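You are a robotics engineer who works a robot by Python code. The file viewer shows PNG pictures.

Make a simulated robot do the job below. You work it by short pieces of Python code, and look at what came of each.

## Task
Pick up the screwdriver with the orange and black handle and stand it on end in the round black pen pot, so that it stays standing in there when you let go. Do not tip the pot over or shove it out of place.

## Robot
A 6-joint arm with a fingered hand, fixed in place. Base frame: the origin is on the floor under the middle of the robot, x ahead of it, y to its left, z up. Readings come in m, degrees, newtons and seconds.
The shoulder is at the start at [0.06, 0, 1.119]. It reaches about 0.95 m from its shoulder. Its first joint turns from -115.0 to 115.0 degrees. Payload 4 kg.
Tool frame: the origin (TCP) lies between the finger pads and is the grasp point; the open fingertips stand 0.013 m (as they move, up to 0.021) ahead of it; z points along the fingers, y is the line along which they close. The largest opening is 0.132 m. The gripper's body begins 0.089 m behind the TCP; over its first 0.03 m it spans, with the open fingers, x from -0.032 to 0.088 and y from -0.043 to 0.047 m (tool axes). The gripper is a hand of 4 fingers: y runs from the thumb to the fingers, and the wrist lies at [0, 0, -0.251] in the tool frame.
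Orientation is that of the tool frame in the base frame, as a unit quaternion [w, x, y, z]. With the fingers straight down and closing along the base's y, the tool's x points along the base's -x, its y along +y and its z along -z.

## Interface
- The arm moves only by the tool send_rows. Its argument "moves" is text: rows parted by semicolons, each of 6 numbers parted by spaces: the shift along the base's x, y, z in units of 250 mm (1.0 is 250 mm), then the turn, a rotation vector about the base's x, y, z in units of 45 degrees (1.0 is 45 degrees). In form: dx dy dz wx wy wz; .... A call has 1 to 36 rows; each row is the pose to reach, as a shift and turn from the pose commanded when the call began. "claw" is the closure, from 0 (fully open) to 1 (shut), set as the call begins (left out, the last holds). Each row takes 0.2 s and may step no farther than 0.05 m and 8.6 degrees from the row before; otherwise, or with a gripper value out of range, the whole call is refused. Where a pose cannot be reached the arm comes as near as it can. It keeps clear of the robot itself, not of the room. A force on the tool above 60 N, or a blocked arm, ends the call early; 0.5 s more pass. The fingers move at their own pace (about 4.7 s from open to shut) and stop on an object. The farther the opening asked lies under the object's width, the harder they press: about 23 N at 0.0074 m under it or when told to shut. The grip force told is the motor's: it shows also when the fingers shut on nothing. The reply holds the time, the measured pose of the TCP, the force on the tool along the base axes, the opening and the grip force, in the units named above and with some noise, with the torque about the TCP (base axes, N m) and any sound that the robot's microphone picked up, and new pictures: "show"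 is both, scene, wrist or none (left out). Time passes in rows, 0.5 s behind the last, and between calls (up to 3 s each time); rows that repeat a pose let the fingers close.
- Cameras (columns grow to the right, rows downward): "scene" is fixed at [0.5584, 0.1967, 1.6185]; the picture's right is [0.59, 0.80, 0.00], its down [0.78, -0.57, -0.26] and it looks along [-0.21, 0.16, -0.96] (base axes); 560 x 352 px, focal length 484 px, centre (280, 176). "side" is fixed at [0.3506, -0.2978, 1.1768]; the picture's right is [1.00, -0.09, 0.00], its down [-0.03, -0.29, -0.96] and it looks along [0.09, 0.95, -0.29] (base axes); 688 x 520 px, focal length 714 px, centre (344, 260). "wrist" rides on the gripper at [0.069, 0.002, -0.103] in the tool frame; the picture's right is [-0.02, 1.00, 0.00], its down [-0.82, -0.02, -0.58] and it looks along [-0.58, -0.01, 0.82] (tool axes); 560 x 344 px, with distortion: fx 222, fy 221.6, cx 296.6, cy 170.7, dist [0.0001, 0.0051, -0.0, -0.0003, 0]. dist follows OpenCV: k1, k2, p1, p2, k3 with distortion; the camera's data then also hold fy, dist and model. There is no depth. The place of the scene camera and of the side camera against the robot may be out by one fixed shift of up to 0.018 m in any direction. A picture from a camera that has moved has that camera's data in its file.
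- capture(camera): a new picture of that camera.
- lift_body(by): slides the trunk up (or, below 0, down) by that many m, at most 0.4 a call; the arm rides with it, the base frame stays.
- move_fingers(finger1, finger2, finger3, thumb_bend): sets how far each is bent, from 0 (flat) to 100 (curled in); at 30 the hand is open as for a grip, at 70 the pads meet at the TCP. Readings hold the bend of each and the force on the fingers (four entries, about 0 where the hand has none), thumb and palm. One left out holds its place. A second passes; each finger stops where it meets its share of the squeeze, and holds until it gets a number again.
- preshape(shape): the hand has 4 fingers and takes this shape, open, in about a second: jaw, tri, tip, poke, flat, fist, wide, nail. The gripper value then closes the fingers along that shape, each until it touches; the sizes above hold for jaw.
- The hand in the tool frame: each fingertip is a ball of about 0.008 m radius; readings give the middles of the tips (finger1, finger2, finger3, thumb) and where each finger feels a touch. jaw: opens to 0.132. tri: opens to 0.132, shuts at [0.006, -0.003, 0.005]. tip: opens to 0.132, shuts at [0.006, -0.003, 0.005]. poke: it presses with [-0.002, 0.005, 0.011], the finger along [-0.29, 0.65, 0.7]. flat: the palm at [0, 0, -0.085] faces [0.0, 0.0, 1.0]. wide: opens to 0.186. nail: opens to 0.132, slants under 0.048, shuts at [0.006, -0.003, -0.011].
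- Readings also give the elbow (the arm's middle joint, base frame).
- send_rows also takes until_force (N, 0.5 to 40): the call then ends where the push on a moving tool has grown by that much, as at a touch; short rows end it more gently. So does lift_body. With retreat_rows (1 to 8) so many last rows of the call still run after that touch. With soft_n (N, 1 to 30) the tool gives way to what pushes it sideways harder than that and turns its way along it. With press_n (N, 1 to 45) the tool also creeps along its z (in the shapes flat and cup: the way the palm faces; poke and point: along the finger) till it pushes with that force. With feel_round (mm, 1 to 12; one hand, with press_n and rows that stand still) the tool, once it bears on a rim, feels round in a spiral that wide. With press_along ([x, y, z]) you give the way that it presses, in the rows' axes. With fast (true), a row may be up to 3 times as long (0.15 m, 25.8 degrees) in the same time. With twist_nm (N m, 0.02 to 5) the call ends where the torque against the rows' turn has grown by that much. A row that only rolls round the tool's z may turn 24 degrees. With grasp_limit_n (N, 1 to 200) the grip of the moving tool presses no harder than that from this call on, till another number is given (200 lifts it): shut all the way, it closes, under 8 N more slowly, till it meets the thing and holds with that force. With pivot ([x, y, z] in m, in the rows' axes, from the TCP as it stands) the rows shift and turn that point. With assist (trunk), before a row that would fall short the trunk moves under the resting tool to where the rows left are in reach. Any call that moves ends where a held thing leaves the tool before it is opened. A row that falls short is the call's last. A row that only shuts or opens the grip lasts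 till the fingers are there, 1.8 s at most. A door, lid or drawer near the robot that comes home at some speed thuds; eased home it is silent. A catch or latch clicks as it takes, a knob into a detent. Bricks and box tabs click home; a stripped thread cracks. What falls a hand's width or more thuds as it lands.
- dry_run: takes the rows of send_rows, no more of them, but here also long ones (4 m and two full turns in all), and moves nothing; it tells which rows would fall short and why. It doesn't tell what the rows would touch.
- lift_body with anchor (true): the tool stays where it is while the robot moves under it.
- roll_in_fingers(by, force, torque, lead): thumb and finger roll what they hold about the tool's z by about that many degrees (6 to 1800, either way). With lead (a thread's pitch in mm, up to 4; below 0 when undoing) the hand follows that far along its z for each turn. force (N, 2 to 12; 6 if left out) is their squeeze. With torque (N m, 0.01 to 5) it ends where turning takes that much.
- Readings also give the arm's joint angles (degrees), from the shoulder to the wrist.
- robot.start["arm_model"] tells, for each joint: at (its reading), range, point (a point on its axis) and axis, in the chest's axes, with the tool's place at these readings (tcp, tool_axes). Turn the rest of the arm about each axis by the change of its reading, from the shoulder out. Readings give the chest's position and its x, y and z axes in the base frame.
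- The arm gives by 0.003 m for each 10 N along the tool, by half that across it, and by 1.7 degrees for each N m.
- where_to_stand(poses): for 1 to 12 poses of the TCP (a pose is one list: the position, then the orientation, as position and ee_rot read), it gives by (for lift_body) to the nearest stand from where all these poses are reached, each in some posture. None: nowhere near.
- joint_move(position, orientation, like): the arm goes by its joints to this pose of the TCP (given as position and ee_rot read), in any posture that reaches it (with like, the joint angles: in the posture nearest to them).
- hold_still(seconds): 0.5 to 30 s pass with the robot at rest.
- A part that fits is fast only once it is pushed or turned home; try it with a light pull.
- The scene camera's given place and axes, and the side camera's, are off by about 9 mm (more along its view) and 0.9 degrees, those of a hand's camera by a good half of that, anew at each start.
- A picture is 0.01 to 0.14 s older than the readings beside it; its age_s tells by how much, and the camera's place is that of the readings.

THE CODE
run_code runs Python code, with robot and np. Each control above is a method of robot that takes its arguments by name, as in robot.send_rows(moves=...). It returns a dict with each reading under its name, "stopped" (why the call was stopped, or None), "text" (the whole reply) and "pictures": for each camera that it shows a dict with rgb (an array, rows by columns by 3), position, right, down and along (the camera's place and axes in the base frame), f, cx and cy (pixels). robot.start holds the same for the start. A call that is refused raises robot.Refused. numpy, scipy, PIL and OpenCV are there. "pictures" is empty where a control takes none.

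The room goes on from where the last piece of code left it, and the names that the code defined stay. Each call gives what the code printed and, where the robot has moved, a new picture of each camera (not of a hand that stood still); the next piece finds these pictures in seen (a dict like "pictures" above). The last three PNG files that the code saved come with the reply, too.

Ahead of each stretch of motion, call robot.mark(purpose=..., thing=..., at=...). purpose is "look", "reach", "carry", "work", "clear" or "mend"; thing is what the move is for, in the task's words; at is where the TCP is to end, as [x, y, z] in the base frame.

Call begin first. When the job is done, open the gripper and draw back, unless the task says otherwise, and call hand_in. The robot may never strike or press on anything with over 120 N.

Request:
begin()

```text
The code runs in /workdir/runs/start0.
time_s: 0.0
position: [0.2941, 0.3543, 1.0454]
ee_rot: [0.0, -0.001, 1.0, 0.0]
ft_force: [0.2, 0.2, 0.5]
wrist_torque: [0.01, -0.02, -0.04]
gripper_width: 0.1321
grip_force: 0.0
shape: jaw
bend: [30.0, 30.0, 30.0, 30.0]
finger forces: [0.0, 0.0, 0.1, 0.0, 0.0, 0.1]
fingertips: [[0.0183, 0.0736, 0.0046], [-0.0185, 0.0742, 0.005], [-0.0182, -0.074, 0.0054], [0.0181, -0.0741, 0.0049]]
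joint angles: [-56.5, 21.2, 0.0, 110.7, 0.0, 48.1, -33.5]
elbow: [0.1602, 0.1471, 1.4704]
trunk travel left (down, up): [-0.826, 0.164]
chest position: [-0.0008, -0.0, 1.12]
chest axes: [[1.0, 0.0004, 0.0], [-0.0004, 1.0, 0.0], [0.0, 0.0, 1.0]]
at 0 s; pictures: scene, wrist, side
```

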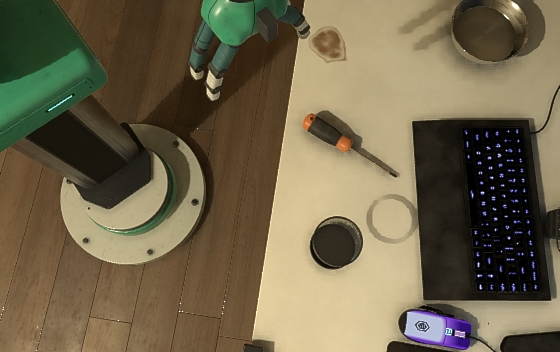

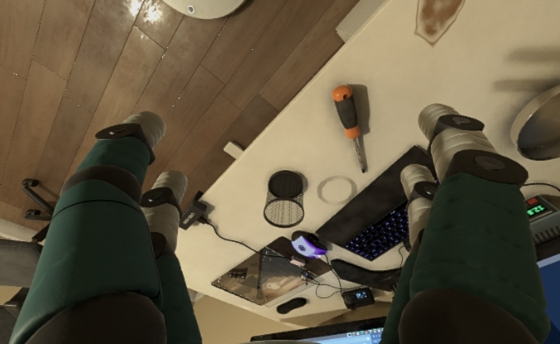

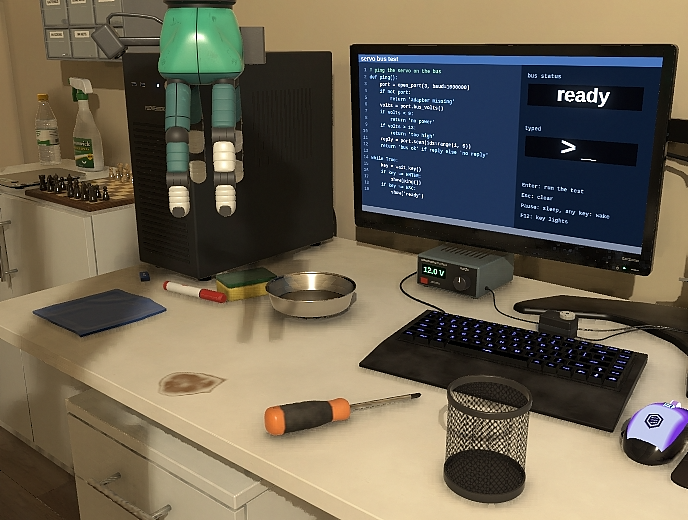

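```python
import cv2, json
from PIL import Image
S=robot.start
print(S.keys())
for k,v in S.items():
    if k not in('pictures','text'): print(k,v)
P0=S['pictures']
for k,p in P0.items():
    print(k,{a:b for a,b in p.items() if a!='rgb'})
def crop(p,box,s,name):
    im=Image.fromarray(np.asarray(p['rgb']).astype(np.uint8)).crop(box)
    im=im.resize((im.width*s,im.height*s),Image.BICUBIC); im.save(name)
crop(P0['scene'],(280,90,440,290),6,'a.png')
crop(P0['side'],(250,360,550,520),4,'b.png')
crop(P0['wrist'],(240,70,400,240),6,'c.png')
```

```text
dict_keys(['stopped', 'text', 'time_s', 'position', 'ee_rot', 'ft_force', 'wrist_torque', 'gripper_width', 'grip_force', 'shape', 'bend', 'finger forces', 'fingertips', 'joint angles', 'elbow', 'trunk travel left (down, up)', 'chest position', 'chest axes', 'pictures', 'arm_model'])
stopped None
time_s 0.0
position [0.2941, 0.3543, 1.0454]
ee_rot [0.0, -0.001, 1.0, 0.0]
ft_force [0.2, 0.2, 0.5]
wrist_torque [0.01, -0.02, -0.04]
gripper_width 0.1321
grip_force 0.0
shape jaw
bend [30.0, 30.0, 30.0, 30.0]
finger forces [0.0, 0.0, 0.1, 0.0, 0.0, 0.1]
fingertips [[0.0183, 0.0736, 0.0046], [-0.0185, 0.0742, 0.005], [-0.0182, -0.074, 0.0054], [0.0181, -0.0741, 0.0049]]
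joint angles [-56.5, 21.2, 0.0, 110.7, 0.0, 48.1, -33.5]
elbow [0.1602, 0.1471, 1.4704]
trunk travel left (down, up) [-0.826, 0.164]
chest position [-0.0008, -0.0, 1.12]
chest axes [[1.0, 0.0004, 0.0], [-0.0004, 1.0, 0.0], [0.0, 0.0, 1.0]]
arm_model {'at': [-56.51, 21.18, 0.0, 110.68, 0.0, 48.13, -33.52], 'range': [[-112.0, 112.0], [-18.0, 155.0], [0.0, 0.0], [2.0, 147.0], [-164.0, 164.0], [-115.0, 115.0], [-172.0, 172.0]], 'point': [[0.06, 0.0, -0.1], [0.06, 0.0, 0.0], [0.0833, 0.0352, 0.109], [0.1569, 0.1465, 0.35], [0.2101, 0.2269, 0.3137], [0.294, 0.3536, 0.1775], [0.294, 0.3536, 0.1075]], 'axis': [[0.0, 0.0, -1.0], [-0.834, 0.5518, 0.0], [0.0, 0.0, 0.0], [-0.834, 0.5518, 0.0], [0.4109, 0.621, -0.6674], [-0.834, 0.5518, 0.0], [0.0, 0.0, -1.0]], 'slides': [False, False, False, False, False, False, False], 'tcp': [0.294, 0.3536, -0.0739], 'tool_axes': [[-1.0, -0.0005, 0.0], [-0.0005, 1.0, 0.0], [0.0, 0.0, -1.0]]}
scene {'position': array([0.5584, 0.1967, 1.6185]), 'right': array([0.5943, 0.8043, 0.    ]), 'down': array([ 0.7757, -0.5732, -0.2642]), 'along': array([-0.2125,  0.157 , -0.9645]), 'f': 483.6, 'cx': 280.0, 'cy': 176.0, 'age_s': 0.106}
wrist {'position': array([0.2261, 0.3561, 1.1489]), 'right': array([2.510e-02, 9.997e-01, 8.000e-04]), 'down': array([ 0.8166, -0.021 ,  0.5767]), 'along': array([ 0.5766, -0.0138, -0.8169]), 'f': 222.0, 'cx': 296.6, 'cy': 170.7, 'fy': 221.6, 'dist': array([ 0.0001,  0.0051, -0.    , -0.0003,  0.    ]), 'model': 'radial', 'age_s': 0.119}
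side {'position': array([ 0.3506, -0.2978,  1.1768]), 'right': array([ 0.9956, -0.0941,  0.    ]), 'down': array([-0.0273, -0.2889, -0.957 ]), 'along': array([ 0.0901,  0.9527, -0.2902]), 'f': 714.3, 'cx': 344.0, 'cy': 260.0, 'age_s': 0.112}
at 0 s; pictures: a.png, b.png, c.png
```

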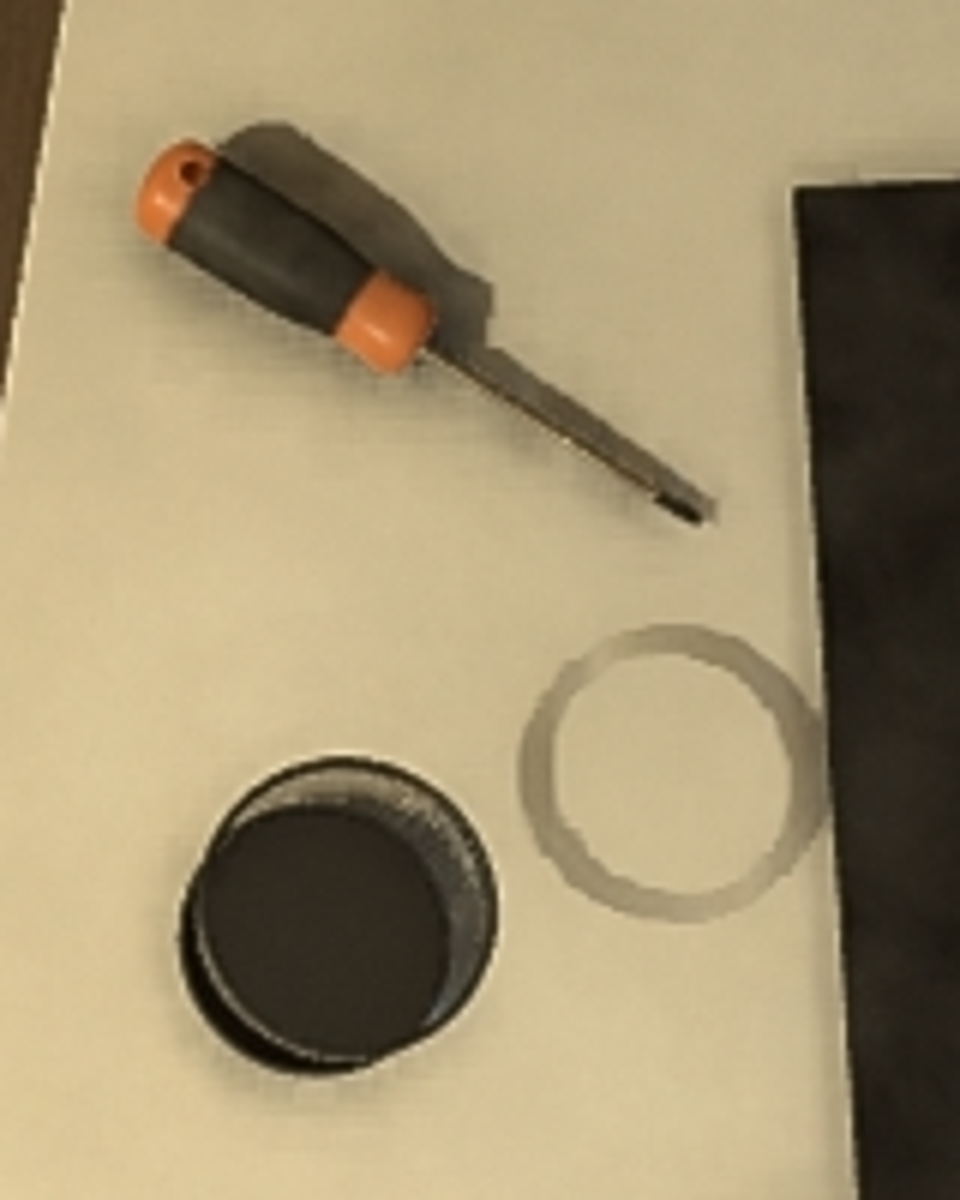

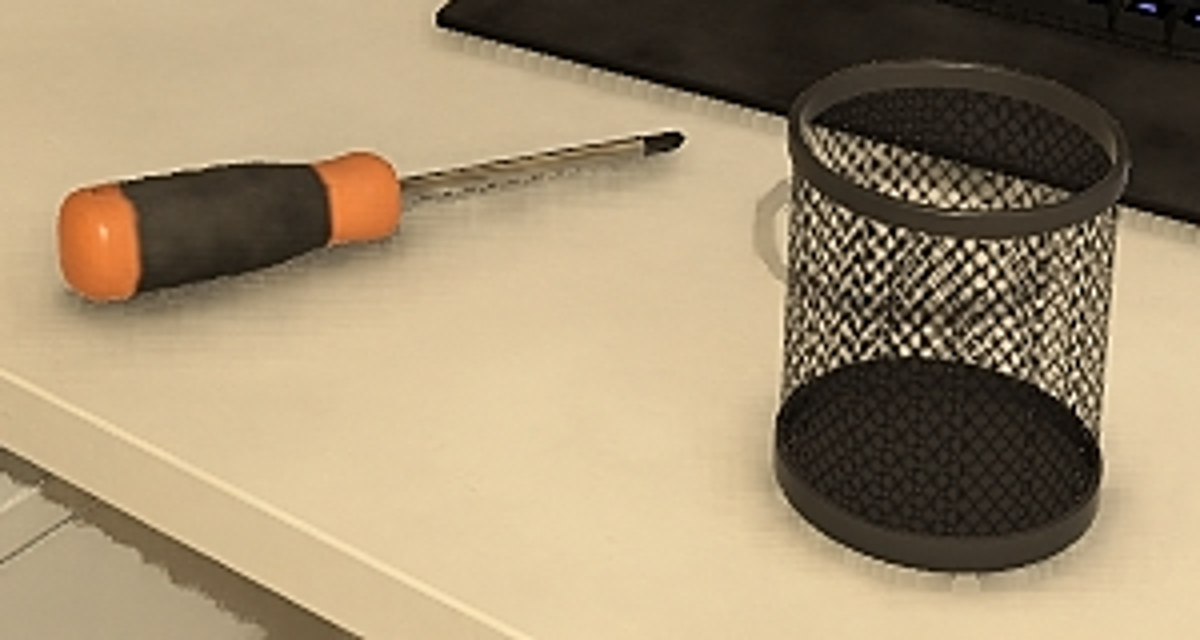

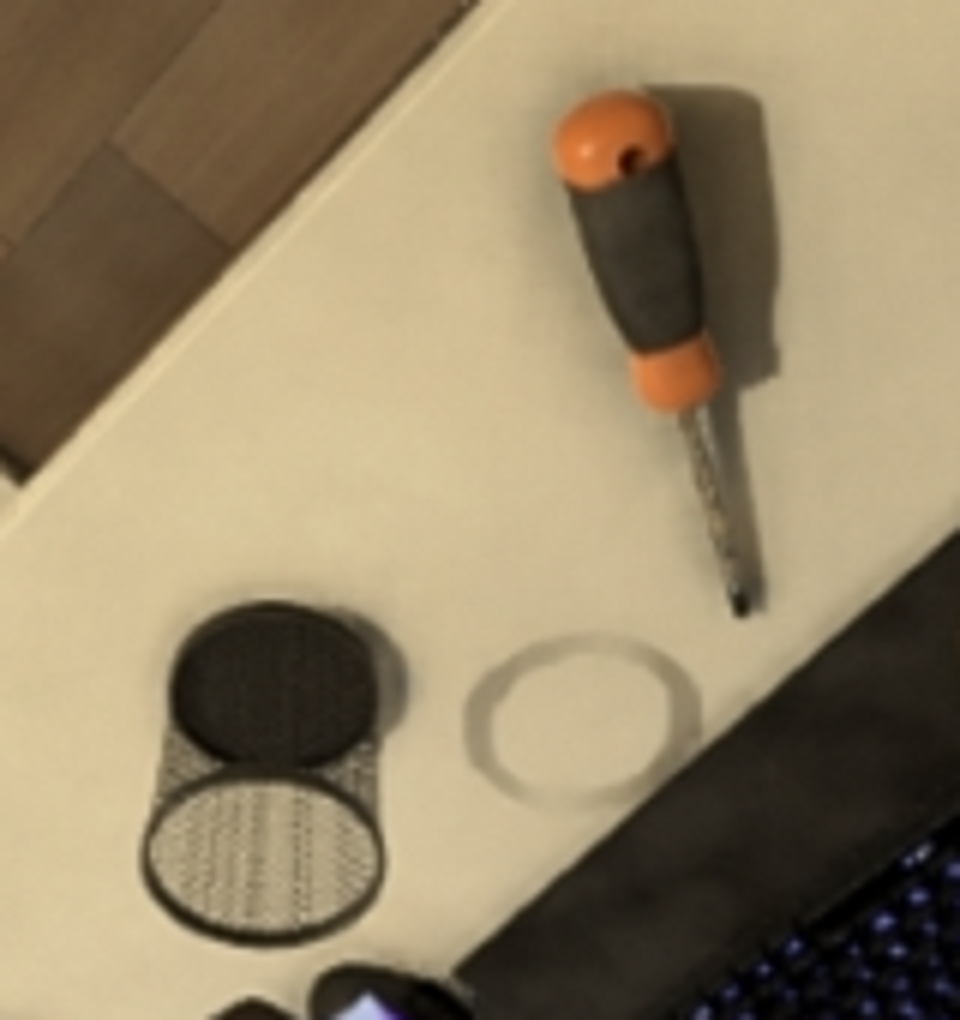

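```python
from scipy.spatial.transform import Rotation as R
def ray(p,uv):
    x=(uv[0]-p['cx'])/p['f']; y=(uv[1]-p['cy'])/p.get('fy',p['f'])
    if 'dist' in p:
        K=np.array([[p['f'],0,p['cx']],[0,p['fy'],p['cy']],[0,0,1]])
        x,y=cv2.undistortPoints(np.array([[uv]],float),K,np.array(p['dist']))[0,0]
    d=x*np.array(p['right'])+y*np.array(p['down'])+np.array(p['along'])
    return np.array(p['position']),d/np.linalg.norm(d)
def proj(p,X):
    d=np.atleast_2d(X)-np.array(p['position'])
    z=d@p['along']; x=d@p['right']/z; y=d@p['down']/z
    if 'dist' in p:
        k1,k2,p1,p2,k3=p['dist']; r2=x*x+y*y; f=1+k1*r2+k2*r2**2+k3*r2**3
        x,y=x*f+2*p1*x*y+p2*(r2+2*x*x), y*f+p1*(r2+2*y*y)+2*p2*x*y
    return np.squeeze(np.c_[x*p['f']+p['cx'],y*p.get('fy',p['f'])+p['cy']])
def tri(rs):
    A=np.zeros((3,3));b=np.zeros(3)
    for o,d in rs:
        M=np.eye(3)-np.outer(d,d);A+=M;b+=M@o
    X=np.linalg.solve(A,b)
    return X,[np.linalg.norm(np.cross(X-o,d)) for o,d in rs]
sc=lambda x,y:(280+x/6,90+y/6); sd=lambda x,y:(250+x/4,360+y/4); wr=lambda x,y:(240+x/6,70+y/6)
F={'tip':dict(scene=sc(703,521),side=sd(685,138),wrist=wr(742,617)),
'junc':dict(scene=sc(420,345),side=sd(395,188),wrist=wr(688,403)),
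'butt':dict(scene=sc(152,178),side=sd(75,247),wrist=wr(607,112)),
'rim':dict(scene=sc(347,908),side=sd(960,138),wrist=wr(263,857)),
'bot':dict(scene=sc(315,938),side=sd(938,474),wrist=wr(274,683)),
'kb':dict(scene=sc(794,186),side=sd(437,14),wrist=(416,145.5)),
'ring':dict(scene=sc(675,773),wrist=wr(583,722))}
np.set_printoptions(precision=4,suppress=True)
for k,v in F.items():
    print(k,*tri([ray(P0[c],uv) for c,uv in v.items()]))
Rt=lambda q:R.from_quat([q[1],q[2],q[3],q[0]])
tips=Rt(S['ee_rot']).apply(S['fingertips'])+S['position']
for c in P0: print(c,proj(P0[c],tips))
crop(P0['scene'],(170,0,360,120),6,'a.png')
crop(P0['side'],(140,120,280,240),7,'b.png')
crop(P0['wrist'],(0,0,560,344),3,'c.png')
```

```text
tip [0.511  0.4994 0.7593] [np.float64(0.01522250043874733), np.float64(0.01259769098365976), np.float64(0.004629748625488717)]
junc [0.4175 0.4645 0.7676] [np.float64(0.01486821799975286), np.float64(0.012100122772285744), np.float64(0.00348218496527823)]
butt [0.3251 0.4304 0.7722] [np.float64(0.013911301674022467), np.float64(0.010390689870738814), np.float64(0.004358965342175157)]
rim [0.5414 0.3258 0.8459] [np.float64(0.012985849184611705), np.float64(0.013186860078898882), np.float64(0.0026312294214696067)]
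bot [0.541  0.3266 0.7528] [np.float64(0.015705572454030692), np.float64(0.014048834183937032), np.float64(0.0030390065011240146)]
kb [0.4446 0.5929 0.7611] [np.float64(0.015002106623809519), np.float64(0.011763524249422987), np.float64(0.004855269251027834)]
ring [0.5532 0.4443 0.7676] [np.float64(0.004896745663160335), np.float64(0.004896745663160305)]
scene [[293.236   28.6033]
 [310.1571  48.0828]
 [218.7893 109.3701]
 [202.8372  88.5108]]
wrist [[436.3076 125.9581]
 [416.9415 181.0565]
 [179.517  185.4535]
 [156.3061 133.1412]]
side [[203.0228 183.5972]
 [239.6903 183.2237]
 [231.5877 217.335 ]
 [186.6745 217.7617]]
at 0 s; pictures: a.png, b.png, c.png
```

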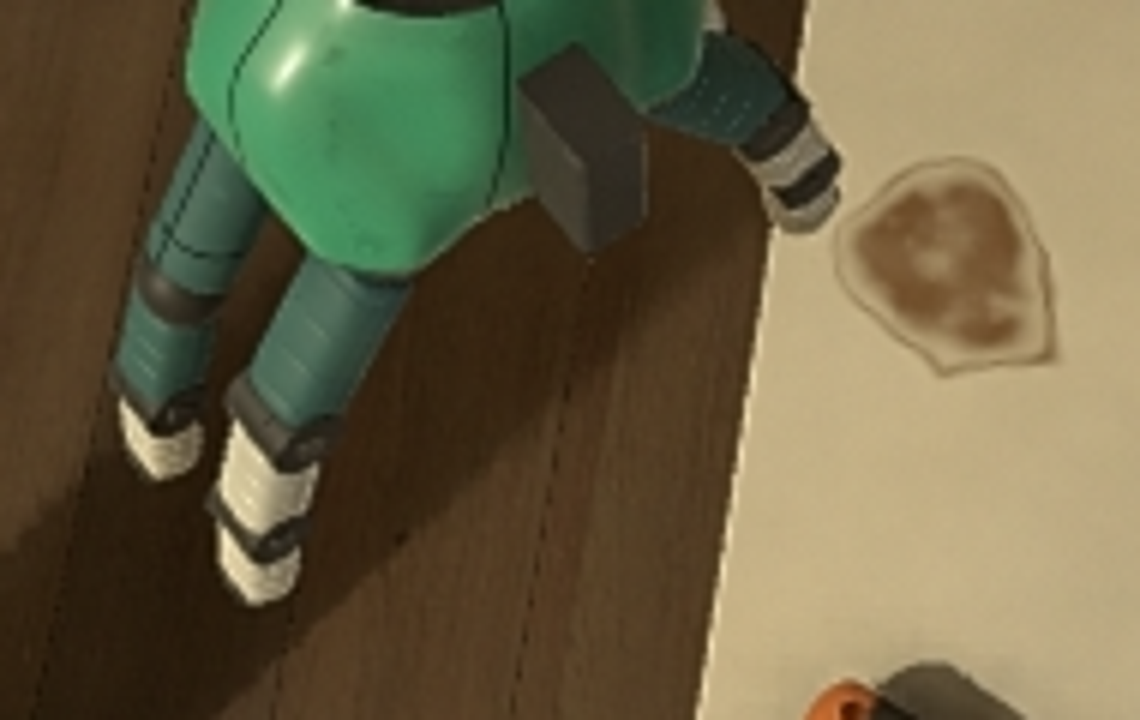

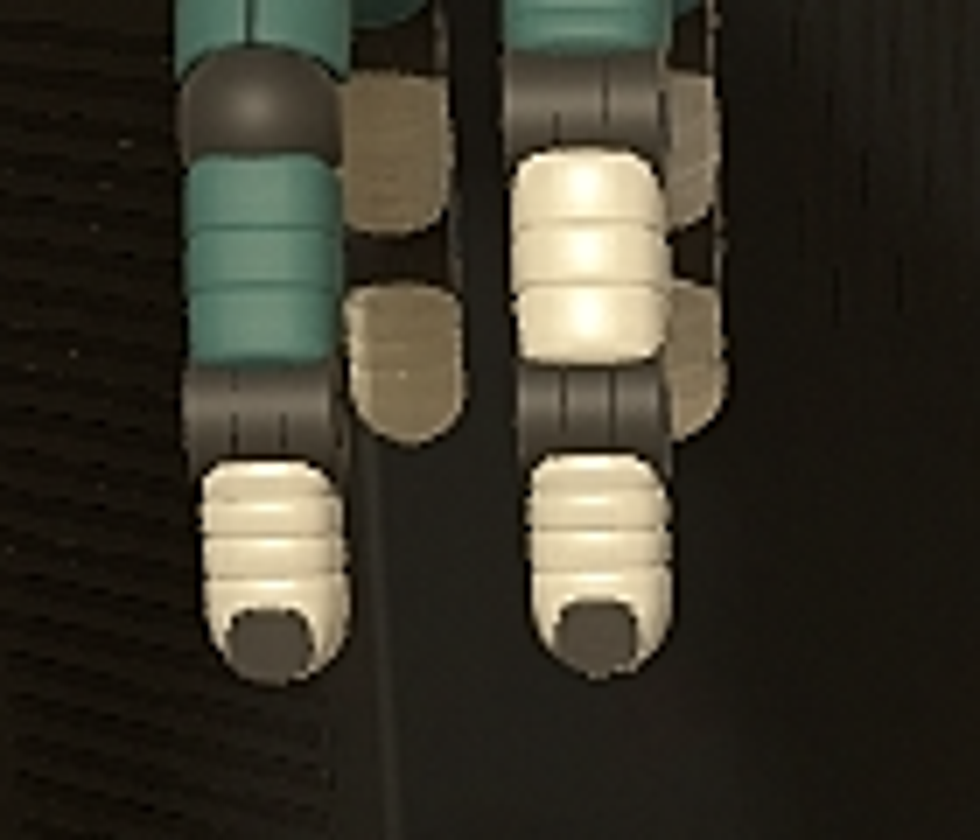

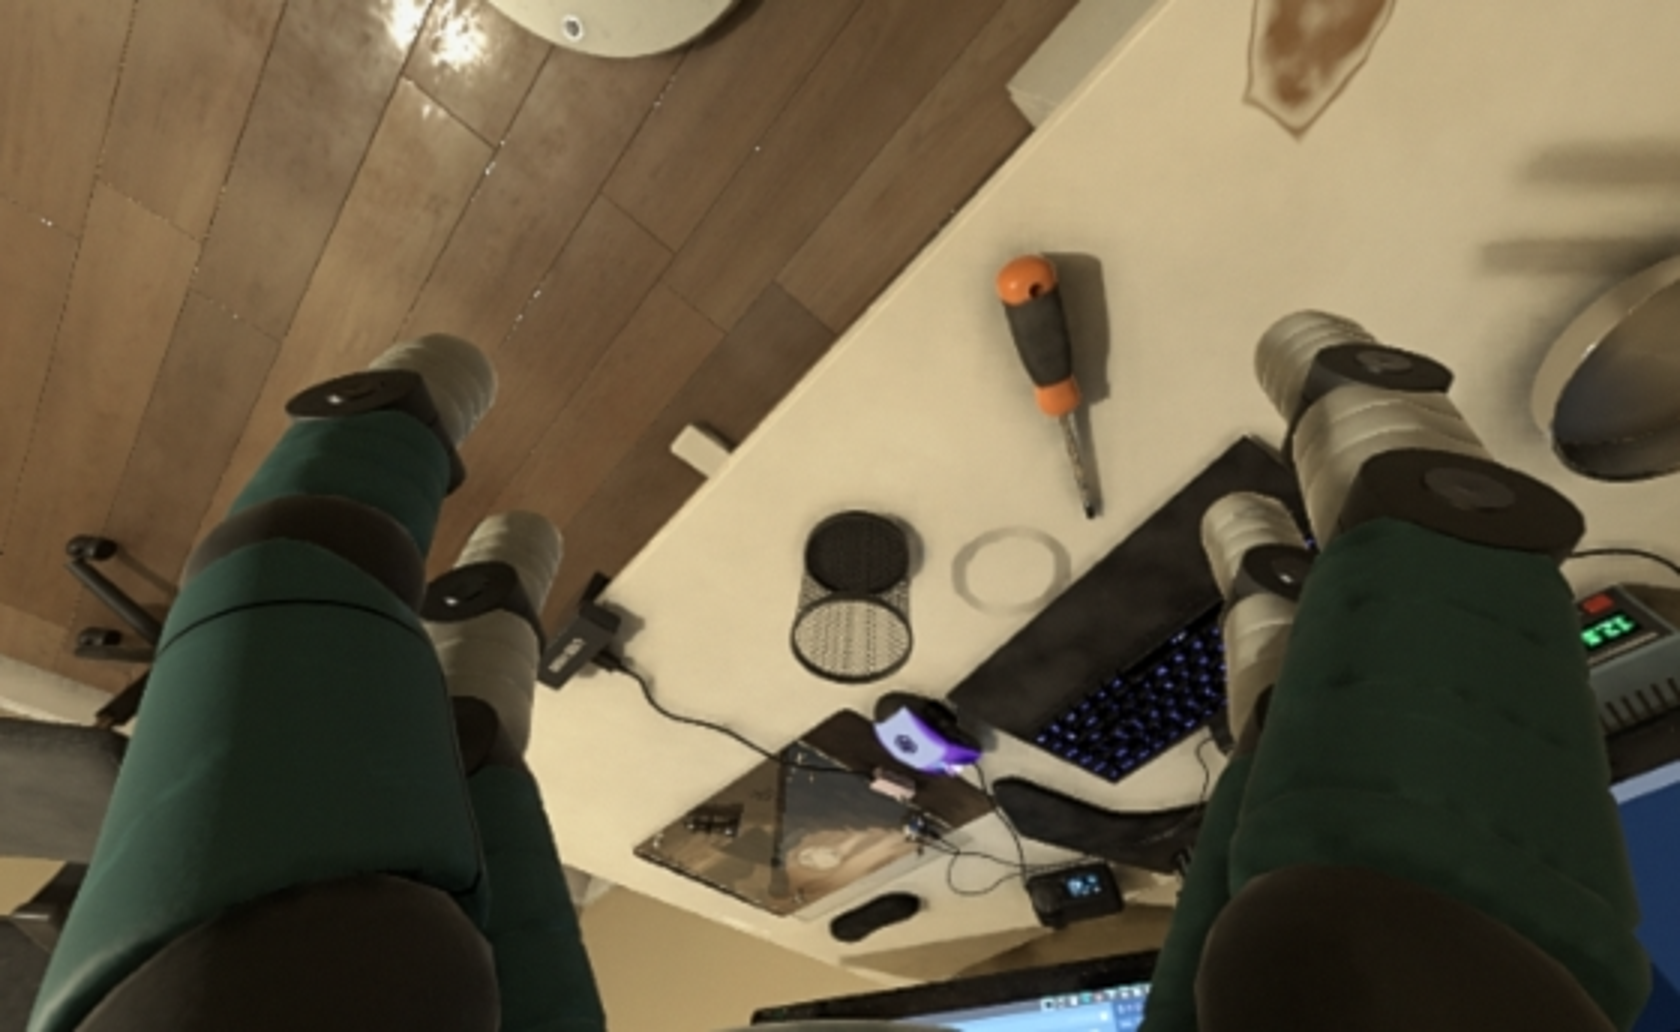

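```python
from scipy.optimize import least_squares
s7=lambda x,y:(140+x/7,120+y/7); c6=lambda x,y:(170+x/6,y/6); w3=lambda x,y:(x/3,y/3)
F['st1']=dict(scene=c6(943,374),wrist=w3(1247,98),side=(211,392))
F['st2']=dict(scene=c6(1057,357),wrist=w3(1298,136),side=(226.5,379.5))
F['kb2']=dict(scene=(423,299.5),wrist=w3(946,697),side=(613,430))
obs=[(P0[c],c,k,uv,1.0) for k,v in F.items() for c,uv in v.items()]
known=[(P0['side'],'side',tips[0],s7(408,388),1),(P0['side'],'side',tips[1],s7(670,385),1),(P0['side'],'side',tips[2],s7(601,610),1),(P0['side'],'side',tips[3],s7(277,616),1),
(P0['scene'],'scene',tips[2],c6(259,567),1),(P0['scene'],'scene',tips[3],c6(163,443),1),(P0['scene'],'scene',tips[1],c6(803,196),1),
(P0['wrist'],'wrist',tips[0],w3(1302,355),2),(P0['wrist'],'wrist',tips[1],w3(1240,530),2),(P0['wrist'],'wrist',tips[2],w3(523,548),2),(P0['wrist'],'wrist',tips[3],w3(450,380),2)]
cams=['scene','side','wrist']
def corr(p,e):
    A=np.c_[p['right'],p['down'],p['along']]
    B=A@R.from_rotvec(e[3:]).as_matrix()
    q=dict(p);q['position']=np.array(p['position'])+A@e[:3];q['right'],q['down'],q['along']=B.T
    return q
def BA(extra=None):
    names=sorted({o[2] for o in obs})
    X0=[tri([ray(o[0],o[3]) for o in obs if o[2]==n])[0] for n in names]
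    def res(x):
        E={c:x[6*i:6*i+6] for i,c in enumerate(cams)}; X=dict(zip(names,x[18:].reshape(-1,3)))
        r=[]
        for p,c,k,uv,s in obs: r+=list((proj(corr(p,E[c]),X[k])-uv)/s)
        for p,c,Y,uv,s in known: r+=list((proj(corr(p,E[c]),Y)-uv)/s)
        for c in cams:
            r+=list(E[c][:3]/(0.004 if c=='wrist' else 0.011))+list(E[c][3:]/np.radians(0.4 if c=='wrist' else 0.7))
        r+=[(X['st1'][2]-X['ring'][2])/0.0005,(X['st2'][2]-X['ring'][2])/0.0005]+list((X['rim']-X['bot'])[:2]/0.001)
        if extra: r+=extra(X)
        return np.array(r)
    s=least_squares(res,np.r_[np.zeros(18),np.ravel(X0)],x_scale=0.01,loss='soft_l1')
    C=np.sqrt(np.diag(np.linalg.inv(s.jac.T@s.jac)))
    E={c:s.x[6*i:6*i+6] for i,c in enumerate(cams)}; X=dict(zip(names,s.x[18:].reshape(-1,3)))
    for c in cams: print(c,E[c][:3],np.degrees(E[c][3:]))
    for i,n in enumerate(names): print(n,X[n],C[18+3*i:21+3*i])
    print(np.round(res(s.x),1))
    return E,X
E,X=BA()
def onz(p,uv,z):
    o,d=ray(p,uv);return o+d*(z-o[2])/d[2]
C0={c:corr(P0[c],E[c]) for c in cams}
print('len',np.linalg.norm(X['tip']-X['butt']),np.linalg.norm(X['junc']-X['butt']))
print('rim D',np.linalg.norm(onz(C0['scene'],sc(195,908),X['rim'][2])-onz(C0['scene'],sc(499,908),X['rim'][2])))
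for a,b in [((165,245),(218,153)),((235,290),(290,192)),((333,335),(377,270)),((378,371),(428,295))]:
    A=onz(C0['scene'],sc(*a),X['junc'][2]);B=onz(C0['scene'],sc(*b),X['junc'][2]);print(np.linalg.norm(A-B),(A+B)/2,np.linalg.norm((A+B)/2-X['butt']))
```

```text
scene [ 0.0066  0.0069 -0.0062] [-1.2258  0.0785  0.222 ]
side [0.0056 0.0075 0.0119] [-0.001  -0.2779  0.1296]
wrist [0.0024 0.0027 0.0016] [-0.1196 -0.0072  0.2011]
bot [0.5544 0.3255 0.7428] [0.003  0.0021 0.004 ]
butt [0.3359 0.4319 0.7592] [0.0018 0.0024 0.0036]
junc [0.4296 0.4668 0.7543] [0.0023 0.003  0.004 ]
kb [0.4571 0.5978 0.7479] [0.0026 0.0039 0.0045]
kb2 [0.7222 0.3963 0.7479] [0.0048 0.0032 0.0049]
rim [0.5545 0.3253 0.8372] [0.0029 0.002  0.0031]
ring [0.58   0.447  0.7417] [0.0037 0.0029 0.0041]
st1 [0.2603 0.545  0.7417] [0.002  0.0032 0.0041]
st2 [0.2781 0.578  0.7417] [0.002  0.0036 0.0041]
tip [0.5243 0.5023 0.7472] [0.003  0.0033 0.0044]
[-0.5 -0.   0.3 -0.   0.5 -0.2  0.6  0.2  0.  -0.3 -0.7 -0.9  0.4 -0.2
  0.  -0.  -0.4 -0.2  0.1 -0.1 -0.3  0.2  0.3  0.6 -0.5  0.7 -0.  -0.1
  0.3  0.   0.  -0.3  0.2 -0.  -0.2 -0.2 -0.  -0.2 -0.1  0.3  0.  -0.1
  0.1  0.7 -0.5  0.1 -0.5  0.2  0.7  0.4 -0.1  0.4  0.2  0.2 -0.4 -0.5
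 -0.1 -0.1  0.2 -0.2 -0.  -0.2 -0.1  0.3  0.3 -0.  -0.  -0.1  0.  -0.2
  0.1  0.3 -0.2  0.4  0.6 -0.4  0.  -0.7 -0.2  0.4  0.6  0.6 -0.6 -1.8
  0.1  0.3  0.5  0.7  1.1 -0.  -0.4  0.2  0.6  0.7  0.4 -0.3 -0.   0.5
 -0.   0.1  0.1 -0.2]
len 0.2014584698716196 0.10015170695668418
rim D 0.08207054788701859
0.035461293237561434 [0.3475 0.4383 0.7543] 0.014120033992250121
0.03739686910112926 [0.372  0.4477 0.7543] 0.03974268642103306
0.025891410809065773 [0.4055 0.4585 0.7543] 0.07467194751816145
0.029939136272883995 [0.4224 0.4643 0.7543] 0.09247906638407116
at 0 s; pictures: none, as the robot has not moved
```

```python
from scipy.spatial.transform import Slerp
from scipy.interpolate import CubicSpline, PchipInterpolator
cmd_p=np.array(S['position']); cmd_R=Rt(S['ee_rot'])
def rows_of(poses,p0=None,R0=None):
    p0=cmd_p if p0 is None else p0; R0=cmd_R if R0 is None else R0
    return '; '.join(' '.join('%.5f'%v for v in np.r_[(p-p0)/0.25,np.degrees((Q*R0.inv()).as_rotvec())/45]) for p,Q in poses)
def ease(n):
    t=np.arange(1,n+1)/n; return (1-np.cos(np.pi*t))/2
def line(p1,R1,n,p0=None,R0=None):
    p0=cmd_p if p0 is None else p0; R0=cmd_R if R0 is None else R0
    w=(R1*R0.inv()).as_rotvec()
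    return [(p0+(np.array(p1)-p0)*s,R.from_rotvec(w*s)*R0) for s in ease(n)]
def send(poses,**k):
    global cmd_p,cmd_R,last
    r=robot.send_rows(moves=rows_of(poses),**k); last=r
    if r['stopped']: cmd_p=np.array(r['position']);cmd_R=Rt(r['ee_rot'])
    else: cmd_p,cmd_R=poses[-1]
    print(r['text']); return r
def ori(phi,el):
    # tool x (towards the butt) at heading phi, el degrees over the horizontal
    h=np.array([np.cos(np.radians(phi)),np.sin(np.radians(phi)),0]);e=np.radians(el);u=np.array([0,0,1.])
    x=h*np.cos(e)+u*np.sin(e); z=h*np.sin(e)-u*np.cos(e)
    return R.from_matrix(np.c_[x,np.cross(z,x),z])
ax=X['tip']-X['butt'];ax/=np.linalg.norm(ax);hd=np.degrees(np.arctan2(ax[1],ax[0]));print(ax,hd)
G=X['butt']+ax*0.041;Rg=ori(hd+180,0);print(G)
for phi in (120,135,150,165):
    a=line(G+[0,0,.008],Rg,4)
    Q=ori(phi,76); p=X['rim']+[0,0,0.03]+Q.apply([0.16,0,0])
    a+=line(G+[0,0,.1],Rg,2,*a[-1]); a+=line(p,Q,10,*a[-1]); a+=line(p-[0,0,.11],Q,4,*a[-1])
    print(phi,robot.dry_run(moves=rows_of(a))['text'])
```

```text
[ 0.935   0.3496 -0.0599] 20.50129724757004
[0.3742 0.4462 0.7568]
120 every row is in reach
fingertips at the last pose, as now bent (base frame): [[0.595, 0.403, 0.928], [0.599, 0.395, 0.893], [0.471, 0.322, 0.894], [0.466, 0.329, 0.929]]
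135 every row is in reach
fingertips at the last pose, as now bent (base frame): [[0.573, 0.411, 0.928], [0.579, 0.405, 0.893], [0.474, 0.3, 0.894], [0.468, 0.306, 0.928]]
150 would fall short: row 14, 15, 16, 17, 18, 19, 20 (row 14: joint 5 at its end (1 is at the shoulder); short by 0.028 m and 10.0 degrees; no clear posture reaches the last pose from here; it does with the tool turned by [6.0, -4.0, -29.0] degrees about the base axes; with assist the robot looks for a place from which the rows are in reach)
fingertips at the last pose, as now bent (base frame): [[0.55, 0.413, 0.928], [0.557, 0.408, 0.893], [0.483, 0.28, 0.894], [0.476, 0.284, 0.928]]
165 would fall short: row 13, 14, 15, 16, 17, 18, 19, 20 (row 13: joint 5 at its end (1 is at the shoulder); short by 0.035 m and 12.0 degrees; no clear posture reaches the last pose from here; with assist the robot looks for a place from which the rows are in reach)
fingertips at the last pose, as now bent (base frame): [[0.527, 0.408, 0.928], [0.536, 0.406, 0.893], [0.497, 0.263, 0.894], [0.489, 0.266, 0.929]]
at 0 s; pictures: scene, wrist, side
```

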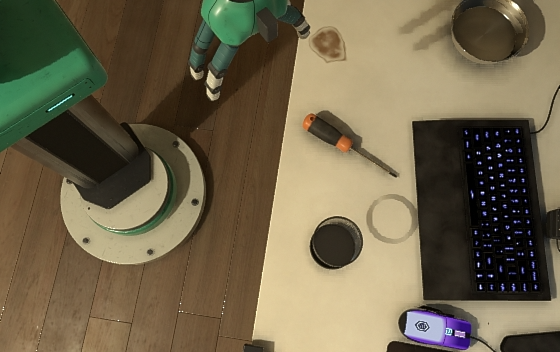

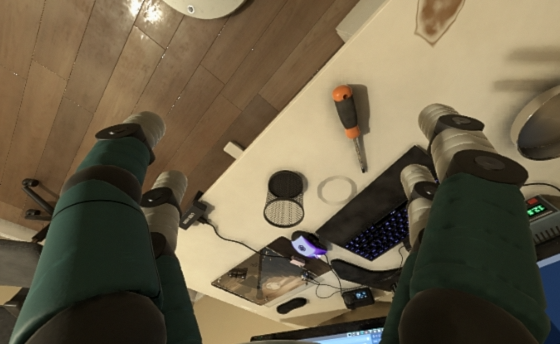

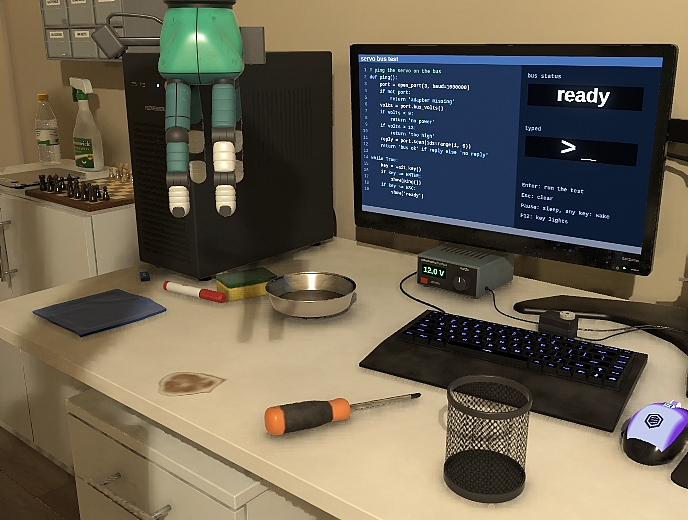

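```python
pre=np.array([G[0],G[1],0.825])
robot.mark(purpose='reach',thing='screwdriver with the orange and black handle',at=[float(G[0]),float(G[1]),0.766])
r=send(line(pre,Rg,11),claw=0.48)
```

```text
time_s: 2.7
position: [0.3735, 0.4445, 0.8249]
ee_rot: [-0.002, -0.176, 0.984, -0.002]
ft_force: [0.4, -0.2, 0.6]
wrist_torque: [0.02, 0.0, 0.06]
gripper_width: 0.0678
grip_force: 0.1
shape: jaw
bend: [50.0, 50.0, 50.0, 49.0]
finger forces: [0.0, 0.1, 0.0, 0.0, 0.0, 0.0]
fingertips: [[0.0174, 0.0421, 0.0059], [-0.0176, 0.0423, 0.0054], [-0.0181, -0.0422, 0.006], [0.0178, -0.0424, 0.0049]]
joint angles: [-54.8, 56.6, 0.0, 89.0, 0.0, 34.6, -55.4]
elbow: [0.2613, 0.2812, 1.3001]
joints allow a turn about the tool's z of: [220.0, -110.0]
trunk travel left (down, up): [-0.826, 0.164]
chest position: [-0.0008, -0.0, 1.12]
chest axes: [[1.0, 0.0, 0.0], [0.0, 1.0, 0.0], [0.0, 0.0, 1.0]]
at 3 s; pictures: scene, wrist, side
```

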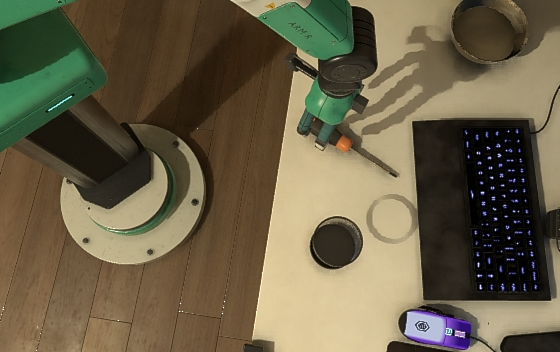

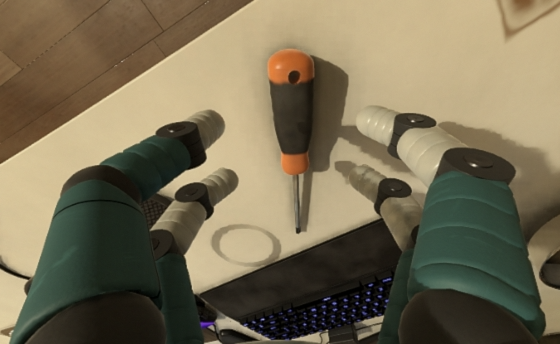

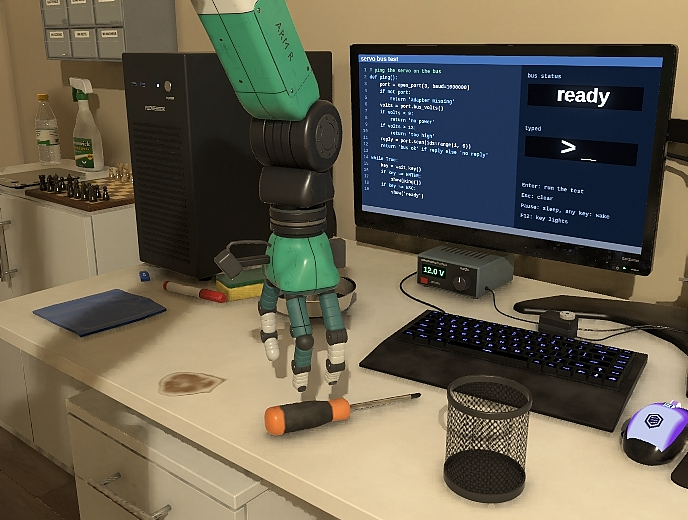

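```python
P1=dict(seen); r1=r
print({a:b for a,b in P1['wrist'].items() if a!='rgb'})
crop(P1['wrist'],(180,0,560,300),4,'a.png')
crop(P1['side'],(240,320,380,450),7,'b.png')
W1=corr(P1['wrist'],E['wrist'])
for k in X: print(k,(proj(W1,X[k])-[180,0])*4)
tips1=Rt(r['ee_rot']).apply(r['fingertips'])+r['position']
print((proj(W1,tips1)-[180,0])*4); print((proj(C0['side'],tips1)-[240,320])*7)
```

```text
{'position': array([0.31  , 0.4238, 0.9292]), 'right': array([-0.323 ,  0.9464, -0.0022]), 'down': array([0.7739, 0.2653, 0.5752]), 'along': array([ 0.5449,  0.1841, -0.818 ]), 'f': 222.0, 'cx': 296.6, 'cy': 170.7, 'fy': 221.6, 'dist': array([ 0.0001,  0.0051, -0.    , -0.0003,  0.    ]), 'model': 'radial', 'age_s': 0.106}
bot [-114.5041  860.3853]
butt [449.1533 226.7252]
junc [466.6587 683.6539]
kb [862.1829 861.006 ]
kb2 [  77.1593 1177.9734]
rim [-357.8142 1191.6302]
ring [270.595  987.1806]
st1 [1250.7065  -35.2857]
st2 [1313.2549  159.8881]
tip [477.3864 932.9186]
[[760.4398 477.1752]
 [725.1433 694.6077]
 [178.2103 708.2576]
 [115.1017 495.1639]]
[[232.3931 249.9331]
 [427.3421 209.8021]
 [637.0537 413.2972]
 [421.6832 452.7259]]
at 3 s; pictures: a.png, b.png
```

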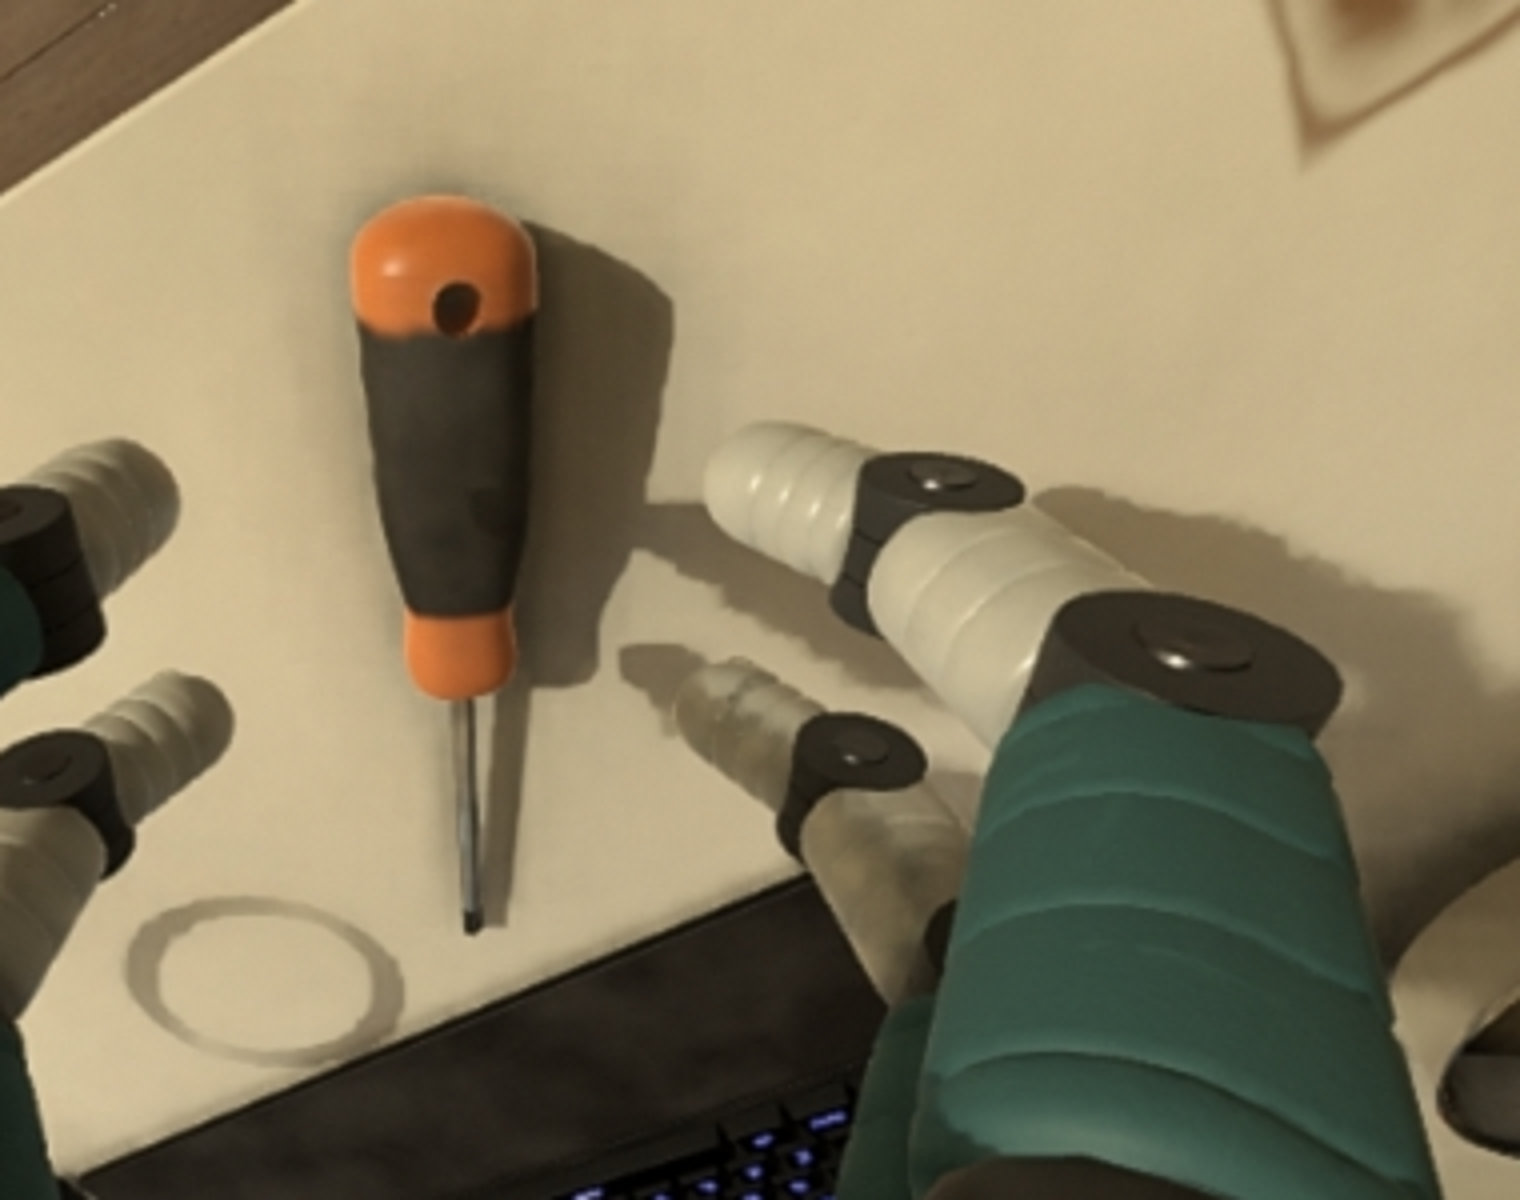

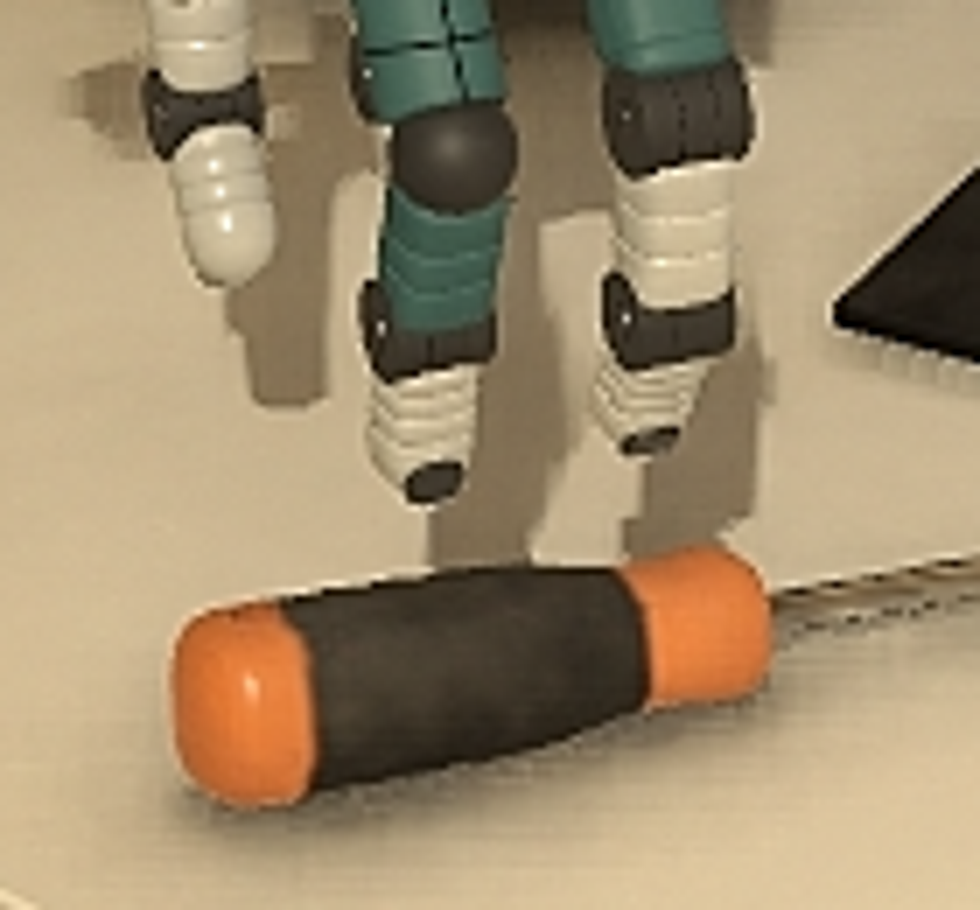

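```python
w4=lambda x,y:(180+x/4,y/4); s7b=lambda x,y:(240+x/7,320+y/7)
for k,uv,s in [('tip',(472,934),.7),('ring',(265,977),1),('st2',(1305,168),1),('butt',(442,222),2),('junc',(461,684),2)]:
    obs.append((P1['wrist'],'wrist',k,w4(*uv),s))
for i,uv in [(0,(229,243)),(2,(638,408)),(3,(418,453))]: known.append((P1['side'],'side',tips1[i],s7b(*uv),1))
for i,uv in [(0,(762,478)),(1,(724,706)),(2,(184,718)),(3,(120,495))]: known.append((P1['wrist'],'wrist',tips1[i],w4(*uv),2))
E,X=BA(); C0={c:corr(P0[c],E[c]) for c in cams}
ax=X['tip']-X['butt'];L=np.linalg.norm(ax);ax/=L;hd=np.degrees(np.arctan2(ax[1],ax[0]));print(ax,hd,L)
W1=corr(P1['wrist'],E['wrist'])
for a,b in [((351,270),(538,268)),((358,335),(534,333)),((366,410),(532,408)),((376,490),(529,488)),((386,545),(525,543)),((403,603),(514,602)),((406,655),(516,654))]:
    A=onz(W1,w4(*a),0.757);B=onz(W1,w4(*b),0.757);print(round(np.linalg.norm(A-B),4),(A+B)/2,round(((A+B)/2-X['butt'])@ax,4))
```

```text
scene [ 0.0072  0.0056 -0.0064] [-1.3606 -0.0089  0.3683]
side [0.005  0.0057 0.0113] [-0.1598 -0.2081  0.0521]
wrist [0.0027 0.0022 0.0015] [-0.2338 -0.1743  0.093 ]
bot [0.5548 0.3243 0.7432] [0.0015 0.0016 0.0021]
butt [0.3361 0.4305 0.7591] [0.0009 0.0012 0.0017]
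junc [0.4301 0.4654 0.7541] [0.0012 0.0017 0.0019]
kb [0.4577 0.5967 0.7472] [0.0015 0.0026 0.0024]
kb2 [0.7225 0.3945 0.7485] [0.0023 0.0027 0.0027]
rim [0.5548 0.3241 0.8376] [0.0014 0.0016 0.0018]
ring [0.5801 0.4449 0.7403] [0.0021 0.0016 0.0018]
st1 [0.2607 0.5444 0.7403] [0.0013 0.0021 0.0019]
st2 [0.2792 0.5778 0.7403] [0.0009 0.002  0.0019]
tip [0.5248 0.5005 0.7476] [0.0015 0.0014 0.0016]
[-0.5  0.   0.4 -0.3  0.2  0.1  0.6  0.2  0.  -0.3 -0.8 -0.7  0.1 -0.2
 -0.2  0.  -0.5 -0.2  0.2 -0.  -0.2  0.2  0.1  0.6 -0.4  0.7 -0.1 -0.1
  0.3 -0.   0.1 -0.5  0.2  0.  -0.3 -0.1 -0.5 -0.1 -0.6 -0.2  0.  -0.1
  0.2  0.8 -0.5  0.4 -0.1  0.3  0.9  0.9  0.4  0.5  0.3  0.1 -0.6 -0.5
 -0.1 -0.1  0.1 -0.2  0.4  1.1  0.1 -0.4  0.1  0.5  0.1 -0.   0.1 -0.5
 -0.1 -0.5 -0.   0.5  0.4  0.1  0.1 -0.1  0.1 -0.1  0.1 -0.  -0.1  0.7
  0.7 -0.1  0.3 -0.7  0.1  0.6  0.1  0.4 -0.5  0.3  0.2 -0.5 -0.1  0.2
  0.2 -1.2 -0.6 -1.1 -0.5  0.2  0.7  0.5 -0.6 -1.9 -0.   0.5  0.5  0.5
  1.  -0.2 -0.3  0.1  0.7  0.6  0.4 -0.6 -0.4  0.2  0.1  0.1 -0.  -0.1]
[ 0.9361  0.347  -0.057 ] 20.33656299976551 0.20164563955609968
0.0334 [0.3428 0.433  0.757 ] 0.0073
0.0327 [0.3534 0.4366 0.757 ] 0.0184
0.0324 [0.3666 0.4415 0.757 ] 0.0325
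0.0315 [0.3821 0.4473 0.757 ] 0.049
0.0298 [0.3938 0.4518 0.757 ] 0.0615
0.0248 [0.4073 0.457  0.757 ] 0.076
0.0256 [0.4204 0.462  0.757 ] 0.0899
at 3 s; pictures: none, as the robot has not moved
```

```python
G=X['butt']+ax*0.041; g=np.array([G[0]+0.0003,G[1]+0.001,0.760])
robot.mark(purpose='reach',thing='screwdriver with the orange and black handle',at=g.tolist())
r=send(line(g,Rg,6),claw=0.6)
if not r['stopped'] and np.linalg.norm(r['ft_force'])<4:
    r=send([(g,Rg)]*2,claw=1.0)
```

```text
time_s: 4.3
position: [0.3758, 0.4452, 0.7599]
ee_rot: [-0.002, -0.176, 0.984, -0.002]
ft_force: [-0.1, 1.1, 0.7]
wrist_torque: [-0.04, 0.01, -0.03]
gripper_width: 0.0527
grip_force: 0.1
shape: jaw
bend: [54.0, 54.0, 55.0, 54.0]
finger forces: [0.0, 0.1, 0.0, 0.0, 0.0, 0.0]
fingertips: [[0.0174, 0.0343, 0.0055], [-0.0184, 0.0341, 0.0051], [-0.0185, -0.0333, 0.0049], [0.0186, -0.0345, 0.0043]]
joint angles: [-54.7, 64.3, 0.0, 86.5, 0.0, 29.4, -55.5]
elbow: [0.2709, 0.3003, 1.2546]
joints allow a turn about the tool's z of: [220.0, -110.0]
trunk travel left (down, up): [-0.826, 0.164]
chest position: [-0.0007, 0.0001, 1.12]
chest axes: [[1.0, 0.0, -0.0001], [0.0, 1.0, -0.0001], [0.0001, 0.0001, 1.0]]
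time_s: 7.1
position: [0.3757, 0.4451, 0.7603]
ee_rot: [-0.002, -0.176, 0.984, -0.002]
ft_force: [-0.4, 0.0, -0.3]
mean force: [0.13, -0.06, 0.1]
wrist_torque: [0.03, 0.01, -0.01]
gripper_width: 0.0
grip_force: 3.0
shape: jaw
bend: [70.0, 71.0, 71.0, 70.0]
finger forces: [0.0, 0.0, 0.0, 0.1, 0.0, 0.0]
fingertips: [[0.0184, 0.0069, 0.0056], [-0.0179, 0.0062, 0.0051], [-0.0174, -0.0064, 0.0049], [0.0183, -0.0049, 0.0047]]
joint angles: [-54.7, 64.2, 0.0, 86.6, 0.0, 29.4, -55.5]
elbow: [0.2709, 0.3003, 1.2546]
joints allow a turn about the tool's z of: [220.0, -110.0]
trunk travel left (down, up): [-0.826, 0.164]
chest position: [-0.0008, -0.0, 1.12]
chest axes: [[1.0, 0.0, 0.0], [0.0, 1.0, 0.0], [0.0, 0.0, 1.0]]
at 7 s; pictures: scene, wrist, side
```

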